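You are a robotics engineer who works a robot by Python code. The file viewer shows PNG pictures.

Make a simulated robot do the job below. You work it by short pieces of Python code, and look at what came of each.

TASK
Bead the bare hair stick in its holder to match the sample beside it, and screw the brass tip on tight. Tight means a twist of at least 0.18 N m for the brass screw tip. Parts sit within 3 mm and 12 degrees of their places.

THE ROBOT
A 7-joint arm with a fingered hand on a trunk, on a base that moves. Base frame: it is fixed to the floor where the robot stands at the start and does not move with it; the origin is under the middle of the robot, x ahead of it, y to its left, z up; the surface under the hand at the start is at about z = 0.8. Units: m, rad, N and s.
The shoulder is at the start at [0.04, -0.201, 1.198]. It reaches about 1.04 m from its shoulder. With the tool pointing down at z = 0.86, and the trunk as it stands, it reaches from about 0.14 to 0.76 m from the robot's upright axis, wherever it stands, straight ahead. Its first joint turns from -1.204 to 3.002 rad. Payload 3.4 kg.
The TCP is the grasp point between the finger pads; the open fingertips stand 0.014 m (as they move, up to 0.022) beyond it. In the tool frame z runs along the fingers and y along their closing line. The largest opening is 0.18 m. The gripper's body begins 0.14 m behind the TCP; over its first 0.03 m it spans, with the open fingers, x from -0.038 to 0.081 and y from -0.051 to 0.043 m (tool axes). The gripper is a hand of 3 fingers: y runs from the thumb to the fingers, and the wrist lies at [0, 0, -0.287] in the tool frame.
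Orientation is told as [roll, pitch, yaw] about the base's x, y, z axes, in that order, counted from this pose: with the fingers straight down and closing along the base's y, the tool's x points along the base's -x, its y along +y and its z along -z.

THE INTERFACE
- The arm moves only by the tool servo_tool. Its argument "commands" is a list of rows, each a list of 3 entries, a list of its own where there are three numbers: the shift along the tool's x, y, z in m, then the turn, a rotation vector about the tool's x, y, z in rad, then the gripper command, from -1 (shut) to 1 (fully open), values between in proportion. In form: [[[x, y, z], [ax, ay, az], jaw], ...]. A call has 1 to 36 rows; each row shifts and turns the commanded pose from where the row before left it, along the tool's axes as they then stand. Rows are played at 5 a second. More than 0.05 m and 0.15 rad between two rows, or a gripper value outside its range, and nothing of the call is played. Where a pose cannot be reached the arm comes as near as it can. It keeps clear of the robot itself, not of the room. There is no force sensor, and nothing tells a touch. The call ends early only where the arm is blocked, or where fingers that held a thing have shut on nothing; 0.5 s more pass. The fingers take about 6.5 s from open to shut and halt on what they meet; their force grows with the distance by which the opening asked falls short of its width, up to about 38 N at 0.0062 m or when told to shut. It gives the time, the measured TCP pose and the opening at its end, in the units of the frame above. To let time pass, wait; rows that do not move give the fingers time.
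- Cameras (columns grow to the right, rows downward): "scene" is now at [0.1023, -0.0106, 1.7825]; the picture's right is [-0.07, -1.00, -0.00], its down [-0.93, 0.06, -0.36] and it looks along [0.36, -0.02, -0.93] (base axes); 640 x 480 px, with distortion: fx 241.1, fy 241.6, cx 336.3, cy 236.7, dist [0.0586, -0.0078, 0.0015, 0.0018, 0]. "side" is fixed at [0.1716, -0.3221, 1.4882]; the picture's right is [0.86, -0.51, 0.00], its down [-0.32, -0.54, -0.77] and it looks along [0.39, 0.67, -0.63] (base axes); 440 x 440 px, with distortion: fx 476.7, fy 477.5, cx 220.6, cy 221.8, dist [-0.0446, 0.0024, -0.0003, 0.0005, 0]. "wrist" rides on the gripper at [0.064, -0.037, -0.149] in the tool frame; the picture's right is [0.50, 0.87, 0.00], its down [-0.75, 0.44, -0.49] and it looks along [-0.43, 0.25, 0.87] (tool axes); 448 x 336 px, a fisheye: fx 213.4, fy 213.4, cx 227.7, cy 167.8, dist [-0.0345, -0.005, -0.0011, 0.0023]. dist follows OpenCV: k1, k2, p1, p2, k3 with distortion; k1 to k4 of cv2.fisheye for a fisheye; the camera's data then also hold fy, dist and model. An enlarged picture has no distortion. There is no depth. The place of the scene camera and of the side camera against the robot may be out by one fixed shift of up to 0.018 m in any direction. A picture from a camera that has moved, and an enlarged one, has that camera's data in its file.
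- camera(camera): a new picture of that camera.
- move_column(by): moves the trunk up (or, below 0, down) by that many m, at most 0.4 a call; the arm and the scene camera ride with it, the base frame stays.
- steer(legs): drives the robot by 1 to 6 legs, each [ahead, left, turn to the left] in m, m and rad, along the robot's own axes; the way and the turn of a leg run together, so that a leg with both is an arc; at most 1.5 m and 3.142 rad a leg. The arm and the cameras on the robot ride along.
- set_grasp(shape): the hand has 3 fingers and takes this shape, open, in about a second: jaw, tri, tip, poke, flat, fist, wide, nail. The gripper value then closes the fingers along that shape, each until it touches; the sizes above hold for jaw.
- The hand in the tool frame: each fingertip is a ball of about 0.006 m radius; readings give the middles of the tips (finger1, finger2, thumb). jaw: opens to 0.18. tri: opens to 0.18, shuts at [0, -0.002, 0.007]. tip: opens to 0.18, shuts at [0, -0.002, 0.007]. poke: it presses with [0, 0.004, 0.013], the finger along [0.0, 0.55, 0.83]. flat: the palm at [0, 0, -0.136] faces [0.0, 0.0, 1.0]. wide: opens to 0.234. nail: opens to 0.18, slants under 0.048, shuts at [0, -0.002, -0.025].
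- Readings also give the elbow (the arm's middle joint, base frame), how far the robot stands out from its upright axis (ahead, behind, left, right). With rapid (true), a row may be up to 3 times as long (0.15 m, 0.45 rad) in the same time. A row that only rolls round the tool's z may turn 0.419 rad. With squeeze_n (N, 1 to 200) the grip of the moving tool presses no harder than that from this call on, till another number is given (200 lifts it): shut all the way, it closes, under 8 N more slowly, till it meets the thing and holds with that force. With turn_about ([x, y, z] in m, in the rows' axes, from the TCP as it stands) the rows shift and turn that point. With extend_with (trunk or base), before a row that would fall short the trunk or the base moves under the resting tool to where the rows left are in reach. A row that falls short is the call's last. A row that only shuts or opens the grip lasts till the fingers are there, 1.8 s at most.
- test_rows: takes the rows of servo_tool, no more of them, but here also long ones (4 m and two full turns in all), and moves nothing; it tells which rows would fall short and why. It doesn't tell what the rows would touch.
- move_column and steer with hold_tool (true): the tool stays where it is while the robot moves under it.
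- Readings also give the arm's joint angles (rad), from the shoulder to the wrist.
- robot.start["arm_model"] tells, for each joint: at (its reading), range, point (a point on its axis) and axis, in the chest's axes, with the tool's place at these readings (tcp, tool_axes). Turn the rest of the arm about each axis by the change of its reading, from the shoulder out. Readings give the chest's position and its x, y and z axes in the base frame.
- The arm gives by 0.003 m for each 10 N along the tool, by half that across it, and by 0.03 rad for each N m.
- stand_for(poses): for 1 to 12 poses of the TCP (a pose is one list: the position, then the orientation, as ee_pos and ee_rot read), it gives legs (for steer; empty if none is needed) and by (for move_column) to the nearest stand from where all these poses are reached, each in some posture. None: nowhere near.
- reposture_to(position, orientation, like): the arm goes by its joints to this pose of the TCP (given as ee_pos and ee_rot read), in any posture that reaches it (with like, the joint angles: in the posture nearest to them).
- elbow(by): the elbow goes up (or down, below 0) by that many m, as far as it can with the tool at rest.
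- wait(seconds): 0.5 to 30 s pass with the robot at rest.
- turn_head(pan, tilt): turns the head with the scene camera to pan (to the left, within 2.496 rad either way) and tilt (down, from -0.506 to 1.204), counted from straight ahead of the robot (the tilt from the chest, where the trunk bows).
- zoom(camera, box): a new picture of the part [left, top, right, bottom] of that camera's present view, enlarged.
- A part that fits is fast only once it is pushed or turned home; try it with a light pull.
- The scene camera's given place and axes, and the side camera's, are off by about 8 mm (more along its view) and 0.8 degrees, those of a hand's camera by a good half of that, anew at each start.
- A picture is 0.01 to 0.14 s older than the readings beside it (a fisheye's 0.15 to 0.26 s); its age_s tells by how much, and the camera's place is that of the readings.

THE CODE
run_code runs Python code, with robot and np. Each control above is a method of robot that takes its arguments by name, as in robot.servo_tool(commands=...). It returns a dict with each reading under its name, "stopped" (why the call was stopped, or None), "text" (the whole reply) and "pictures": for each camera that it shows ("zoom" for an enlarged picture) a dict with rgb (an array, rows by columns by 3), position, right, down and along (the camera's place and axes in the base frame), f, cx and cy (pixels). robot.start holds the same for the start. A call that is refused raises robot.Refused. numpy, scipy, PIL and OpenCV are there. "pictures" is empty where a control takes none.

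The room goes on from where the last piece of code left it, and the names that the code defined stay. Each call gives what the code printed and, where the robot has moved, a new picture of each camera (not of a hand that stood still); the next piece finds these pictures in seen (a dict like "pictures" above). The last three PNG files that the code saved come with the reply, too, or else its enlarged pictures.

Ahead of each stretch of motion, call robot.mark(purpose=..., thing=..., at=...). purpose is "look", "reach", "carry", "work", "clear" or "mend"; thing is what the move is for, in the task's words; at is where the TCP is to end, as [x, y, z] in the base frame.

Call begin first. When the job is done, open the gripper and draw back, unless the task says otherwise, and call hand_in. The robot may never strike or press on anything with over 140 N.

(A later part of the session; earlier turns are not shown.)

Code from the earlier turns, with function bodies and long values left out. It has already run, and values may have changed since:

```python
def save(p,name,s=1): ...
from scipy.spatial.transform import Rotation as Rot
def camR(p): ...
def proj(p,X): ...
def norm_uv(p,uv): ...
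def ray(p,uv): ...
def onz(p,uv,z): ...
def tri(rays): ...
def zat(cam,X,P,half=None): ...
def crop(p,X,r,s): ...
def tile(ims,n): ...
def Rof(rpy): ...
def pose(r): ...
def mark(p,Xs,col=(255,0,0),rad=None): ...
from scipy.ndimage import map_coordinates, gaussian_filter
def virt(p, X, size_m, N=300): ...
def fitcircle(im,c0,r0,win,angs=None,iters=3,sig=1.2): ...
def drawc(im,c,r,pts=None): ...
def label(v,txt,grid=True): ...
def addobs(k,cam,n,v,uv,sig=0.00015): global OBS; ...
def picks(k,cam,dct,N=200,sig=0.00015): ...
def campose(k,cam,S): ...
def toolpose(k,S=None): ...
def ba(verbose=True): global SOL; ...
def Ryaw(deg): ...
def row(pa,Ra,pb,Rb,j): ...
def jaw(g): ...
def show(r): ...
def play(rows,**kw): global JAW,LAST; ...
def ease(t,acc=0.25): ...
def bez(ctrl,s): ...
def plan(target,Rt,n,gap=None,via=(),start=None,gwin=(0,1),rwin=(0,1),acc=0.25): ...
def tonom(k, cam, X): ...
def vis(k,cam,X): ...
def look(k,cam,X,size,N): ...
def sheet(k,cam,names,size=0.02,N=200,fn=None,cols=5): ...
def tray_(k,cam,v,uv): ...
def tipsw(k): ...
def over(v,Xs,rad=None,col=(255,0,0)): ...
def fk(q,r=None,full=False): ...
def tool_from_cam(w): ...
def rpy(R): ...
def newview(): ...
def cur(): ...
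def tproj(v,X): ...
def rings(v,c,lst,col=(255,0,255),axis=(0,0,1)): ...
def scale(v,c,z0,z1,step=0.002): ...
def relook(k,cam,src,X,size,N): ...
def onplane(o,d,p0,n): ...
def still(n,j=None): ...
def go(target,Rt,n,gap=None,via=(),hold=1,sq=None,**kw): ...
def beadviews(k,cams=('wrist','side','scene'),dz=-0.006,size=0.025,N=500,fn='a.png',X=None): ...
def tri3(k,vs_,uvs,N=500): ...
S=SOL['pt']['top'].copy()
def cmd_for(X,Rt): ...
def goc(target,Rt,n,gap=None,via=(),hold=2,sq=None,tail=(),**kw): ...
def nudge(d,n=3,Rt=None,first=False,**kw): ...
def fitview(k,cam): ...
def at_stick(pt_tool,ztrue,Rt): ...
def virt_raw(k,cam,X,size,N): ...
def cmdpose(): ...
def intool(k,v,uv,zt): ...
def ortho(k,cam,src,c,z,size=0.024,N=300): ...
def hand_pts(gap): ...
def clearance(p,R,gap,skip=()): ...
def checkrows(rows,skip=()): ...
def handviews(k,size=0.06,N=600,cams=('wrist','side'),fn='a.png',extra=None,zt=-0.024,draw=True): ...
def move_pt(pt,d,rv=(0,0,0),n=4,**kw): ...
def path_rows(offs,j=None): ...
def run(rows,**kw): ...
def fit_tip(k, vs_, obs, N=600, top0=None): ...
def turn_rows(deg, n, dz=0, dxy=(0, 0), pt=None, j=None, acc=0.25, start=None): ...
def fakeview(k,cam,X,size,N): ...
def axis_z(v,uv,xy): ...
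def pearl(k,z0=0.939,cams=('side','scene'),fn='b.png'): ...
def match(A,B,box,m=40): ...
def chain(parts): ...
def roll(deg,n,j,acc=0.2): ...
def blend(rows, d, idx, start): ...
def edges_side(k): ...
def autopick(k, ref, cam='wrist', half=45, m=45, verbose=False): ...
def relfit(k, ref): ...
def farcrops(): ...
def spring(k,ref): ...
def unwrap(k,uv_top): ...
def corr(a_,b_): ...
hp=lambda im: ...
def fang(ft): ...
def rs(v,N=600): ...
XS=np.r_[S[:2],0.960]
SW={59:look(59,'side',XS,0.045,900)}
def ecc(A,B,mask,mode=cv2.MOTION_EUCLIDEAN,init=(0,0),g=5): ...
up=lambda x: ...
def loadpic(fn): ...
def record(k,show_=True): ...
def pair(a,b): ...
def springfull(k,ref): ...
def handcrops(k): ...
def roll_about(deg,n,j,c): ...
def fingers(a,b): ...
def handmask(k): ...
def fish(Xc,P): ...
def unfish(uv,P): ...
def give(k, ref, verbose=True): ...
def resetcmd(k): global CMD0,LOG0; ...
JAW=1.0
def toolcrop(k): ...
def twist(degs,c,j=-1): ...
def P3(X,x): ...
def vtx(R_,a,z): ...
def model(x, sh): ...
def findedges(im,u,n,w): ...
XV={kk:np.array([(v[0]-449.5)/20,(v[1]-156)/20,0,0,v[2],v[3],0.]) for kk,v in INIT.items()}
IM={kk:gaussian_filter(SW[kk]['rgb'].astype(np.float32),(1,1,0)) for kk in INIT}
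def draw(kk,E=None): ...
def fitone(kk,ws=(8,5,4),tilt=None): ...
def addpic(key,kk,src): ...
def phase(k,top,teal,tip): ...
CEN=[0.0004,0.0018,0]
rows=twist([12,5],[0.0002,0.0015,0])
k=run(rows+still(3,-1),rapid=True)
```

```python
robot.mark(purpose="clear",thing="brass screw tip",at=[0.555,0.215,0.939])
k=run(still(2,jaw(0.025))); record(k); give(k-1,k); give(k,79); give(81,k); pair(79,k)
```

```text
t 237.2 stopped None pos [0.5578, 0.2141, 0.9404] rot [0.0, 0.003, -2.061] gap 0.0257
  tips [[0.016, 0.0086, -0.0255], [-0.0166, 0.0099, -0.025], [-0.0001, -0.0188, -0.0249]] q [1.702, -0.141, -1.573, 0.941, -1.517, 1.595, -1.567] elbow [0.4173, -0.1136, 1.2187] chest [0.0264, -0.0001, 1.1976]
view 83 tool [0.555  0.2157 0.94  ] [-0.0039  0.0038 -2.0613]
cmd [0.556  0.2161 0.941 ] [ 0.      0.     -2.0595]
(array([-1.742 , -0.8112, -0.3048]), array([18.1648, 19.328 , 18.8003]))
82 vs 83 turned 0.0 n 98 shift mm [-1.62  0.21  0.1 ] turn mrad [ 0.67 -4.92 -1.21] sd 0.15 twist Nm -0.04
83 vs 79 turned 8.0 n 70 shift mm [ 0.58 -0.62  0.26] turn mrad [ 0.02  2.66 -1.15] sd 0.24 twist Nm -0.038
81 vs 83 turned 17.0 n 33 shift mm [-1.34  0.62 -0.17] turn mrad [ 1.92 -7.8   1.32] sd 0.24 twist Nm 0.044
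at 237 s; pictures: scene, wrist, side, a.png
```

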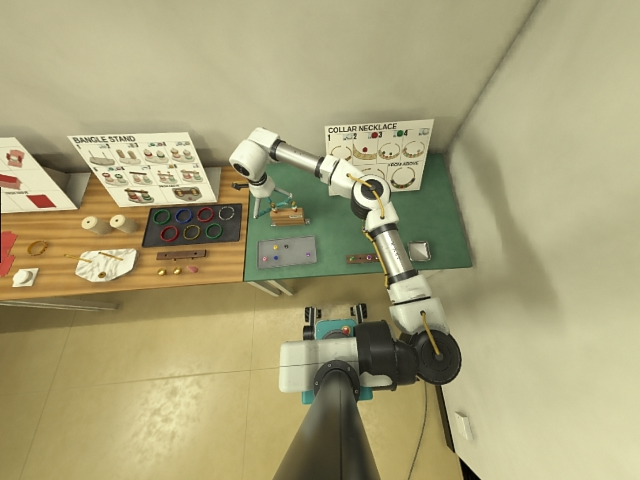

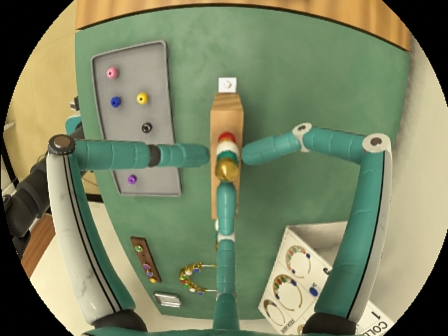

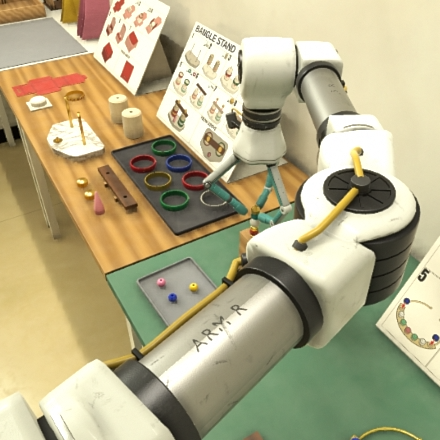

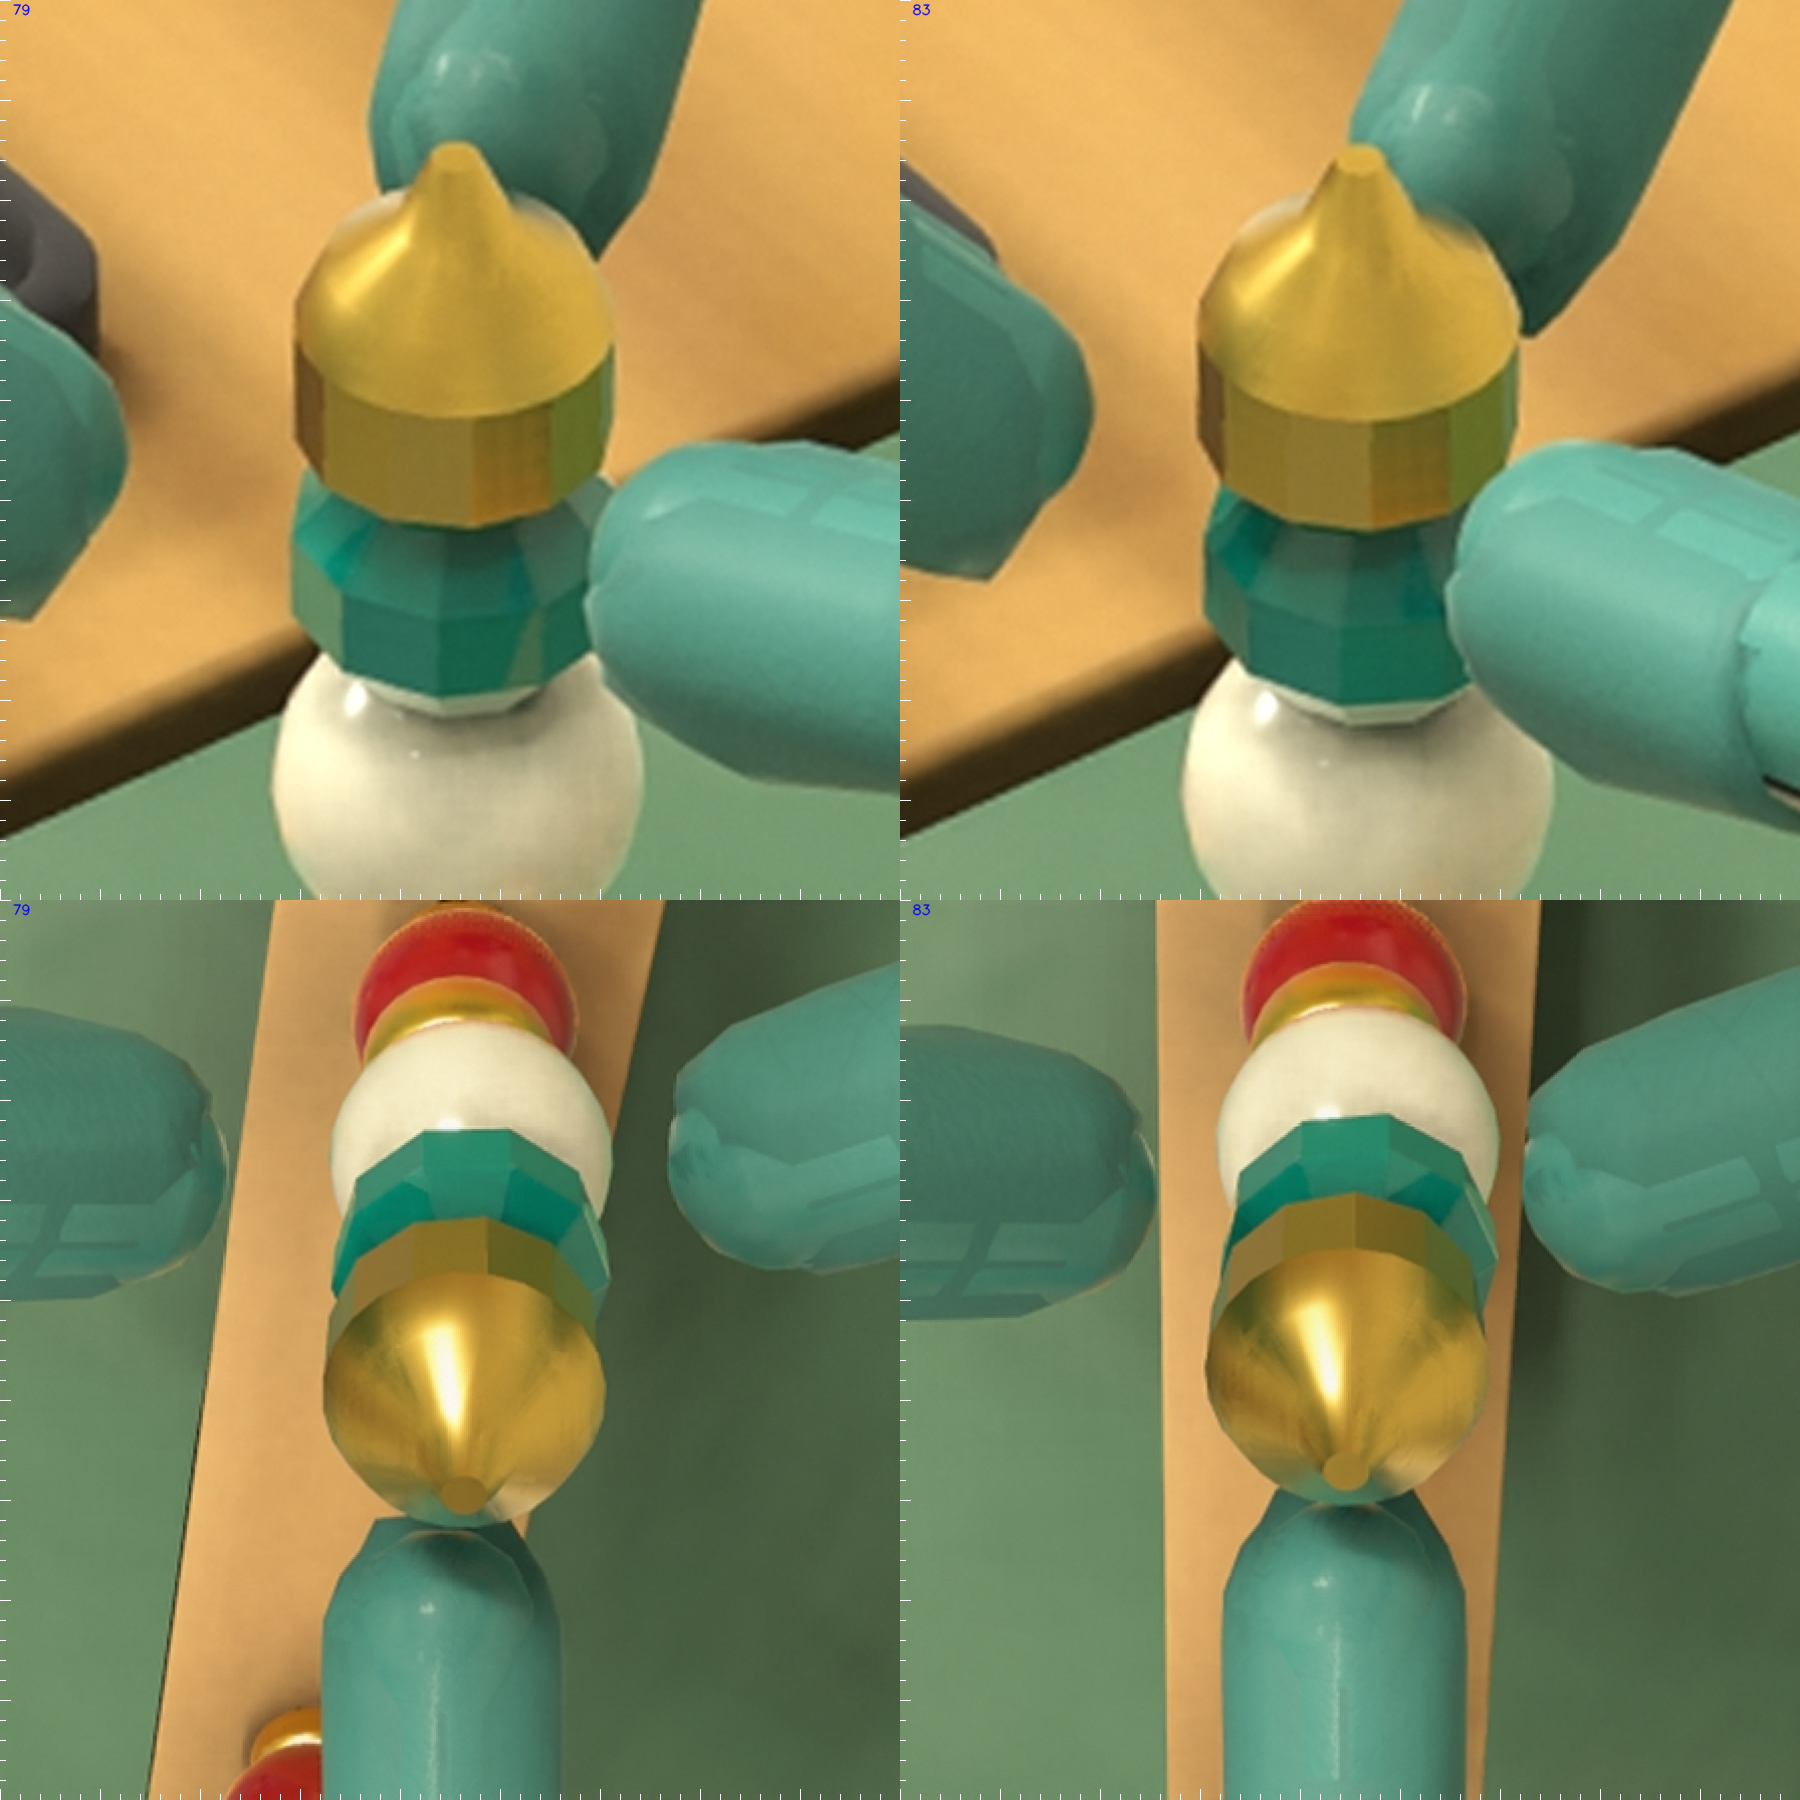

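```python
phase(83,(459,159),-9,-26.5)
for i,(ox,oy) in enumerate(((0.003,0.001),(-0.002,0.003))):
    addpic((83,i),83,look(83,'side',XS+[ox,0,oy],0.045,900)['src']); phase((83,i),(459,159),-9,-26.5)
for a0 in (63,79):
  for b_ in (83,(83,0),(83,1)):
    out=[]
    for box in ((405,130,505,200),(340,385,540,425),(350,495,520,535),(350,595,520,625),(340,660,520,722),(262,680,330,860),(590,800,650,880)):
        try: out.append(np.mean([match(SW[a_]['rgb'],SW[b_]['rgb'],box,m=18) for a_ in (a0,(a0,0))],0))
        except Exception: out.append([np.nan]*2)
    print(a0,b_,np.round(out,1).T)
o2=beadviews(83,X=S+[0,0,-0.025],size=0.1,N=800,fn='b.png',cams=('side','scene'))
```

```text
83 teal -8.3 tip -27.6 rel -19.3 dz 0.181 at tilt -2.2 dz upright 0.21
(83, 0) teal -8.3 tip -27.0 rel -18.7 dz 0.202 at tilt -3.5 dz upright 0.283
(83, 1) teal -8.4 tip -27.3 rel -18.9 dz 0.224 at tilt -1.8 dz upright 0.25
63 83 [[ 4.   3.7  3.8  8.2 13.2 11.  10.9]
 [ 5.   6.   5.8  9.2 10.3  9.6 11. ]]
63 (83, 0) [[ 3.8  3.8  4.4 10.7 13.3 11.  11.6]
 [ 5.4  5.9  5.8  9.8  9.9  9.7  9.5]]
63 (83, 1) [[ 4.   3.6  4.2  9.3 12.7 10.9 10.4]
 [ 5.8  5.9  5.8  9.7 10.   9.4 11.7]]
79 83 [[ 4.9  2.7  2.5  4.8 12.  10.1 10.1]
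 [ 4.6  3.   2.4  6.4  8.   6.5  8.2]]
79 (83, 0) [[ nan  2.9  2.9  5.3 11.5 10.2 10.5]
 [ nan  2.9  2.4  6.8  7.6  6.7  7. ]]
79 (83, 1) [[ nan  2.6  2.9  4.8 11.6 10.   9.9]
 [ nan  2.8  2.5  6.5  7.7  6.5  7.9]]
at 237 s; pictures: b.png
```

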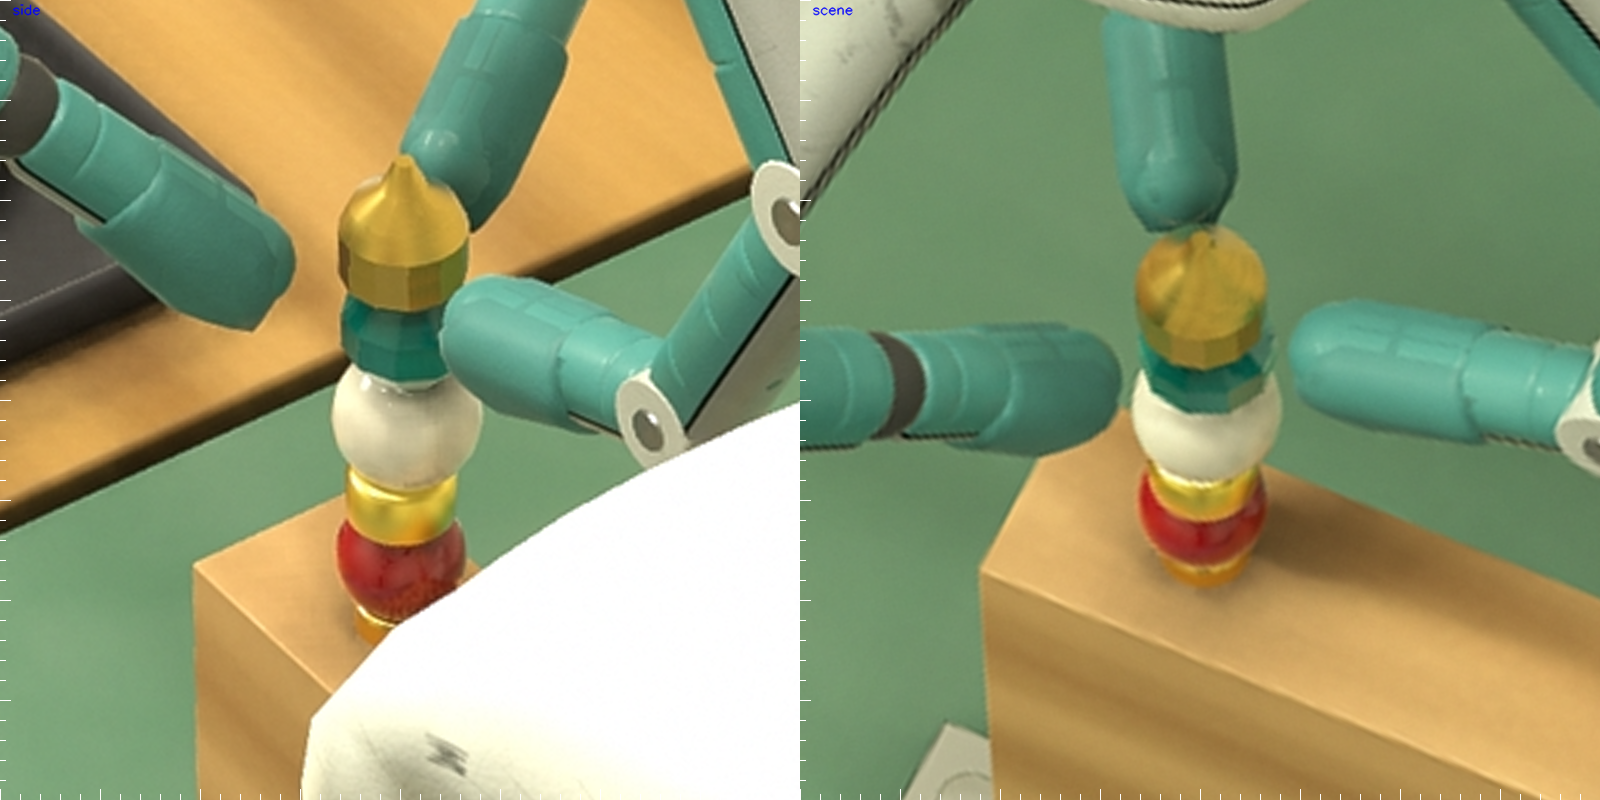

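View /workdir/runs/start0/b.png

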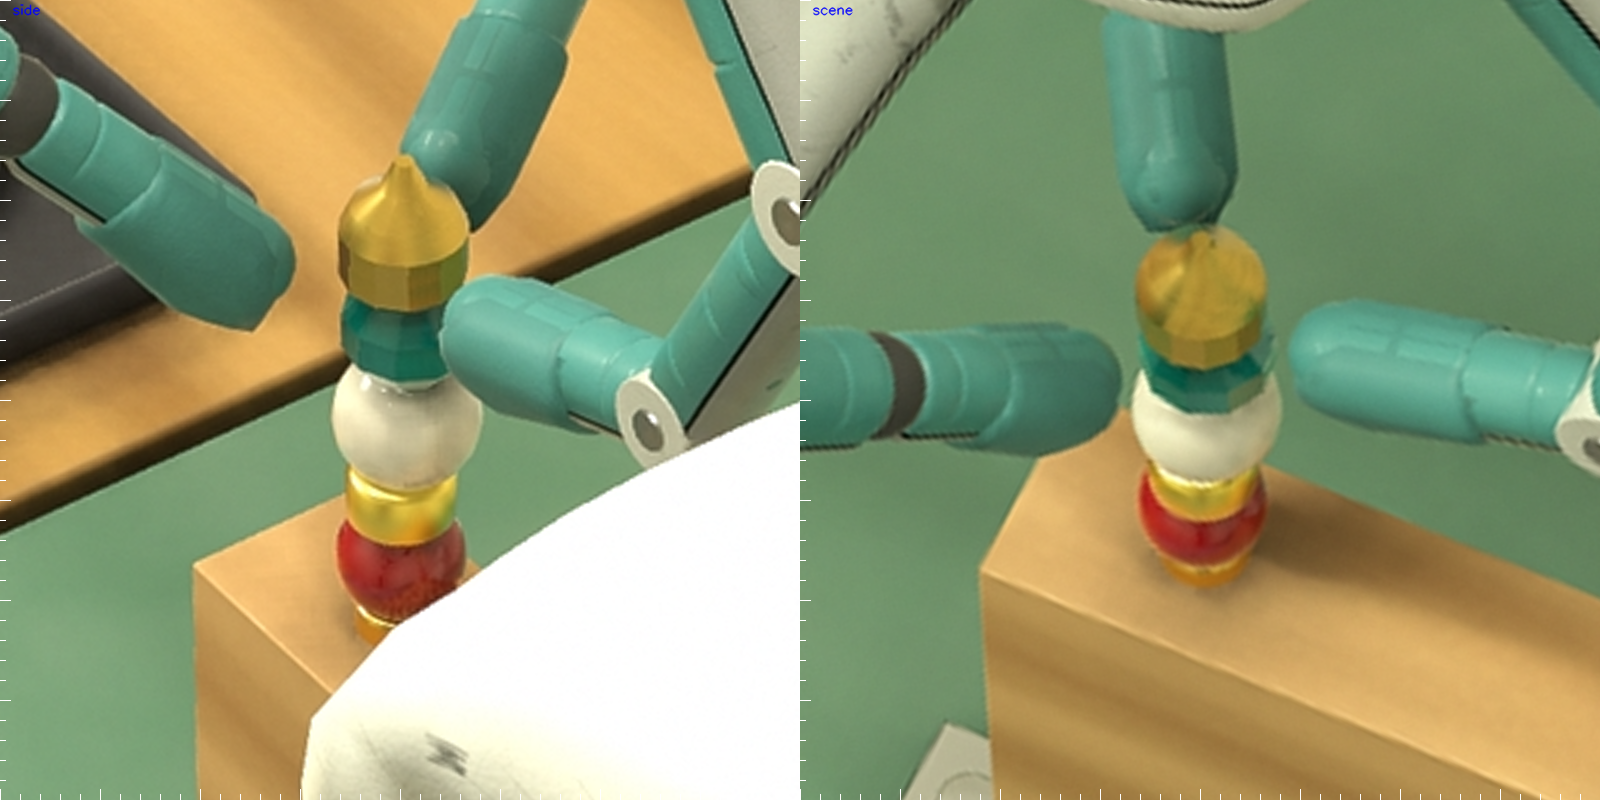

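```python
def about(steps,t0,j):
    # steps: (deg, place of the tip's axis in the tool frame after the row, mm)
    rows=[]; t=np.r_[t0,0]/1000
    for d,t1 in steps:
        w=[0,0,float(np.radians(d))]; t1=np.r_[t1,0]/1000
        rows.append([list(map(float,t-Rot.from_rotvec(w).as_matrix()@t1)),w,j]); t=t1
    return rows
robot.mark(purpose="work",thing="brass screw tip",at=[0.558,0.221,0.940])
rows=about([(-15,(0,0.2)),(-23,(0.2,0.2)),(-15,(0.3,0.2))],(-0.2,0.15),JAW)+still(2,JAW)+still(1,-1)+about([(23,(-3.2,0.2)),(25,(-6.5,0.2))],(0.3,0.2),-1)+still(1,-1)+still(2,jaw(0.034))
print([(np.round(np.array(x[0])*1000,1),round(x[1][2],2)) for x in rows])
k=run(rows,squeeze_n=200,rapid=True); record(k); pair(k-1,k)
```

```text
[(array([-0.3, -0. ,  0. ]), -0.26), (array([-0.3,  0.1,  0. ]), -0.4), (array([-0.1,  0.1,  0. ]), -0.26), (array([0, 0, 0]), 0), (array([0, 0, 0]), 0), (array([0, 0, 0]), 0), (array([3.3, 1.3, 0. ]), 0.4), (array([2.8, 2.8, 0. ]), 0.44), (array([0, 0, 0]), 0), (array([0, 0, 0]), 0), (array([0, 0, 0]), 0)]
t 241.2 stopped None pos [0.5602, 0.2206, 0.9415] rot [0.0, -0.001, -1.968] gap 0.0347
  tips [[0.0203, 0.0114, -0.025], [-0.0197, 0.0121, -0.0256], [0.0, -0.0232, -0.0247]] q [1.703, -0.162, -1.574, 0.909, -1.518, 1.597, -1.672] elbow [0.4162, -0.1057, 1.2197] chest [0.0264, -0.0001, 1.1976]
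view 84 tool [0.5573 0.2216 0.9389] [ 0.0006  0.0021 -1.9691]
cmd [0.5584 0.2219 0.941 ] [ 0.      0.     -1.9722]
(array([-0.6825, -1.5588,  0.    ]), array([23.282 , 23.1193, 23.2   ]))
at 241 s; pictures: scene, wrist, side, a.png
```

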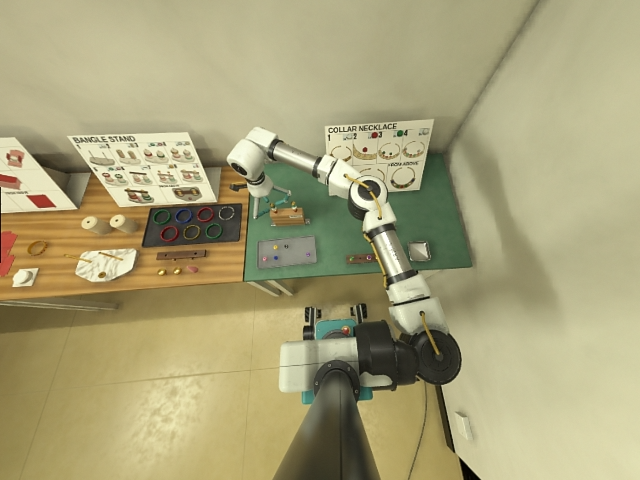

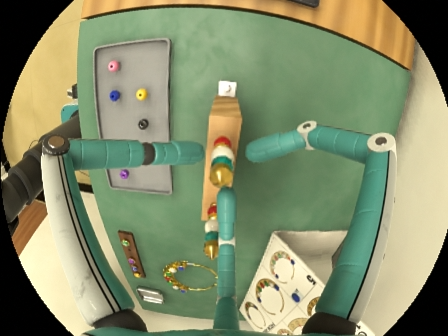

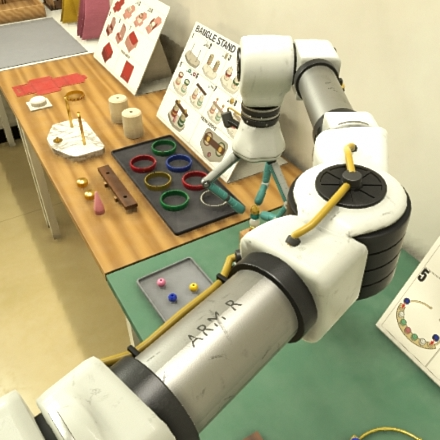

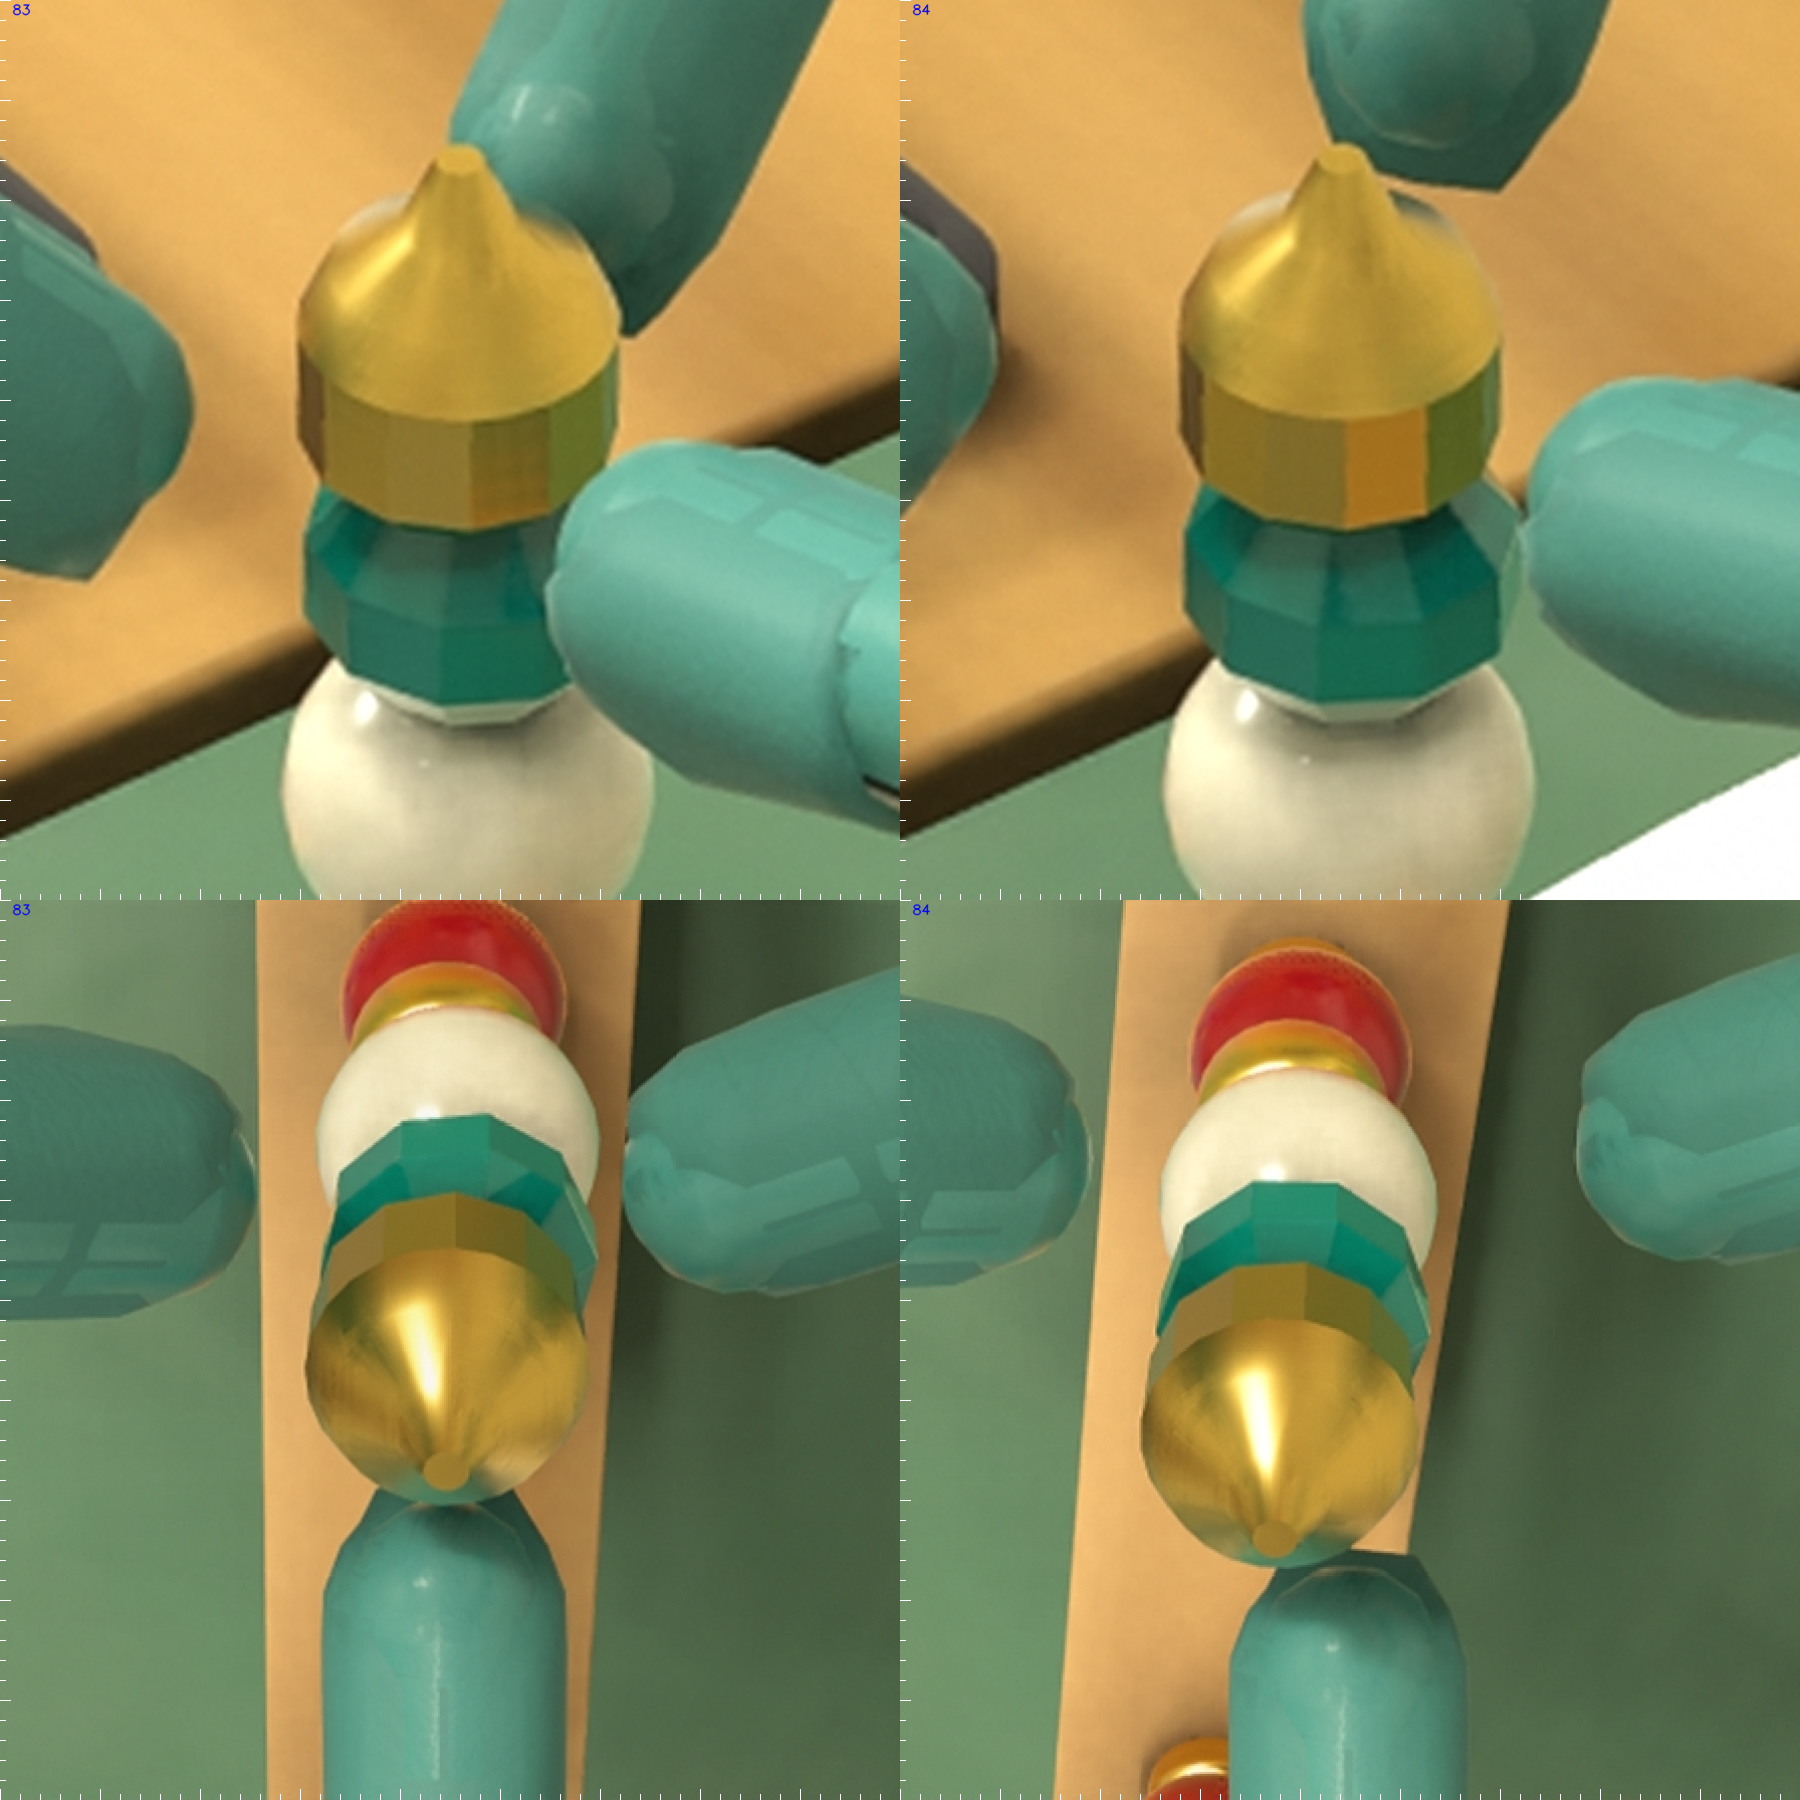

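```python
try:
    print(phase(84,(442,158),-10,-27.5))
except Exception as e:
    print('err',e)
print(k, cmdpose())
```

```text
84 teal -9.9 tip -29.7 rel -19.8 dz 0.276 at tilt 0.7 dz upright 0.261
None
84 (array([0.5584, 0.2219, 0.941 ]), array([[ 0.3907,  0.9205,  0.    ],
       [ 0.9205, -0.3907,  0.    ],
       [ 0.    , -0.    , -1.    ]]))
at 241 s; pictures: none, as the robot has not moved
```

```python
p,R=cmdpose()
robot.mark(purpose="clear", thing="brass screw tip", at=[float(p[0]),float(p[1]),float(p[2]+0.12)])
k=run(path_rows([(0,0,6),(0,0,18),(0,0,36),(0,0,58),(0,0,82),(0,0,104),(0,0,120)]))
print(k, S)
o=beadviews(k,X=S+[0,-0.04,-0.025],size=0.14,N=700,fn='b.png')
```

```text
t 243.2 stopped None pos [0.5581, 0.2213, 1.0616] rot [0.0, -0.001, -1.968] gap 0.0345
  tips [[0.02, 0.012, -0.025], [-0.0197, 0.0121, -0.0256], [0.0, -0.0232, -0.0247]] q [1.868, -0.195, -1.489, 0.808, -1.436, 1.749, -1.719] elbow [0.4022, -0.093, 1.2807] chest [0.0263, 0.0001, 1.1976]
view 85 tool [0.5588 0.221  1.0592] [ 0.0015  0.002  -1.9673]
cmd [0.5584 0.2219 1.061 ] [ 0.      0.     -1.9722]
85 [0.5567 0.2142 0.9657]
at 243 s; pictures: scene, wrist, side
```

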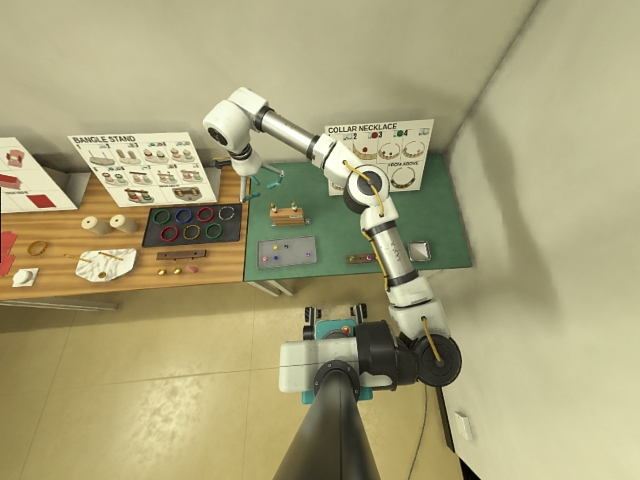

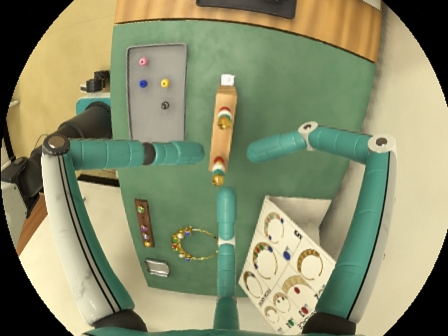

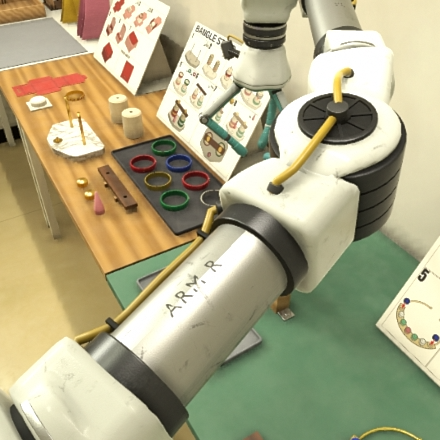

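View /workdir/runs/start0/b.png

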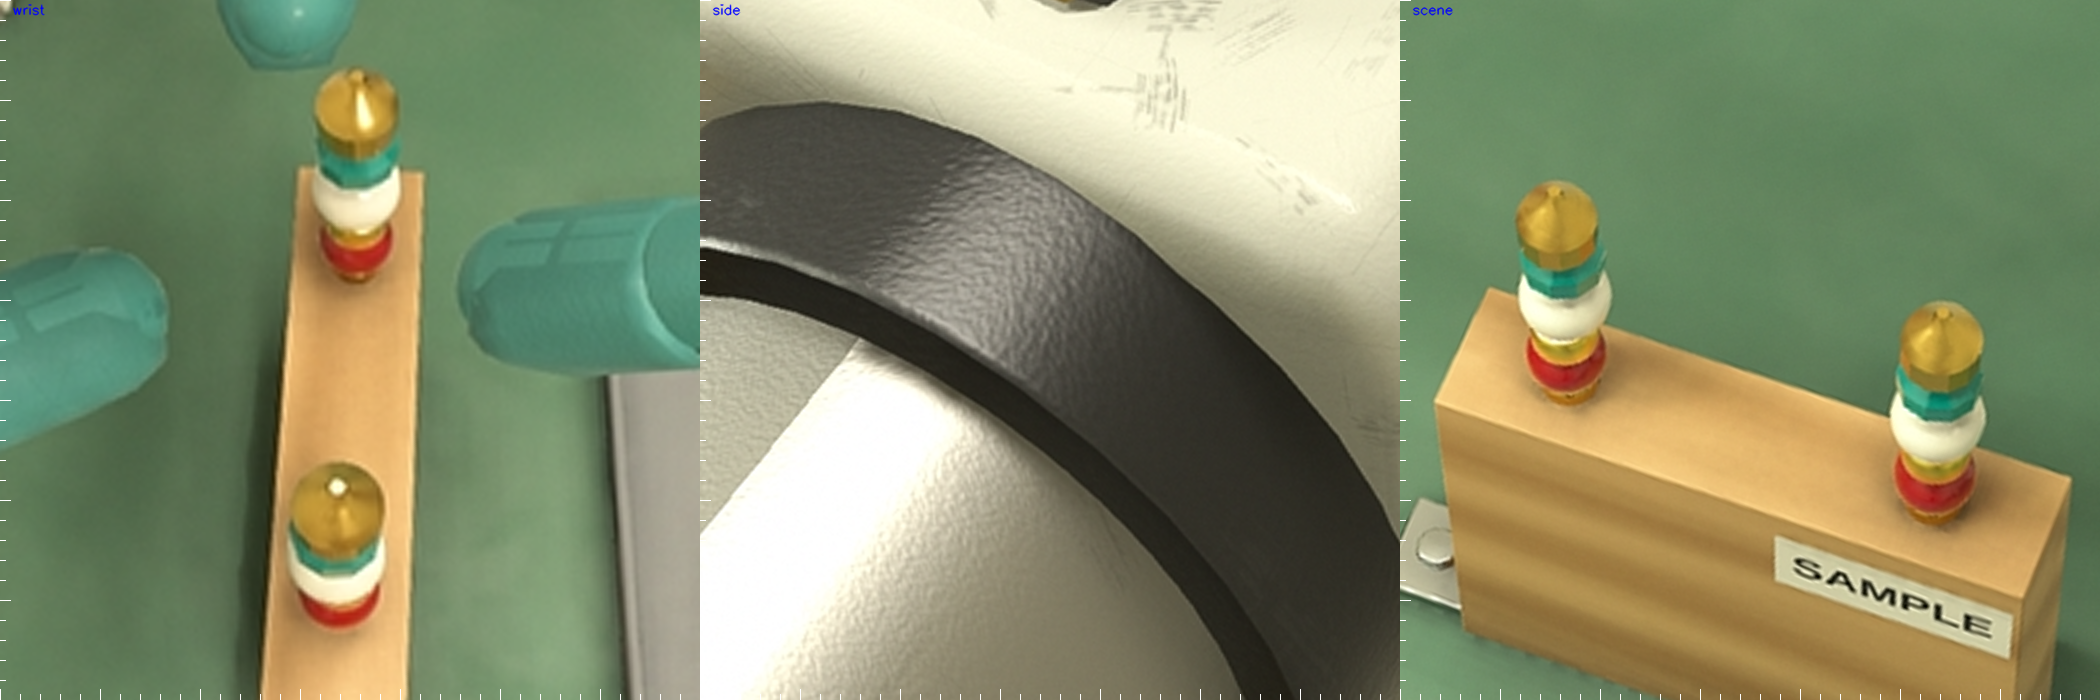

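Request:
hand_in()

```text
Handed in.
```

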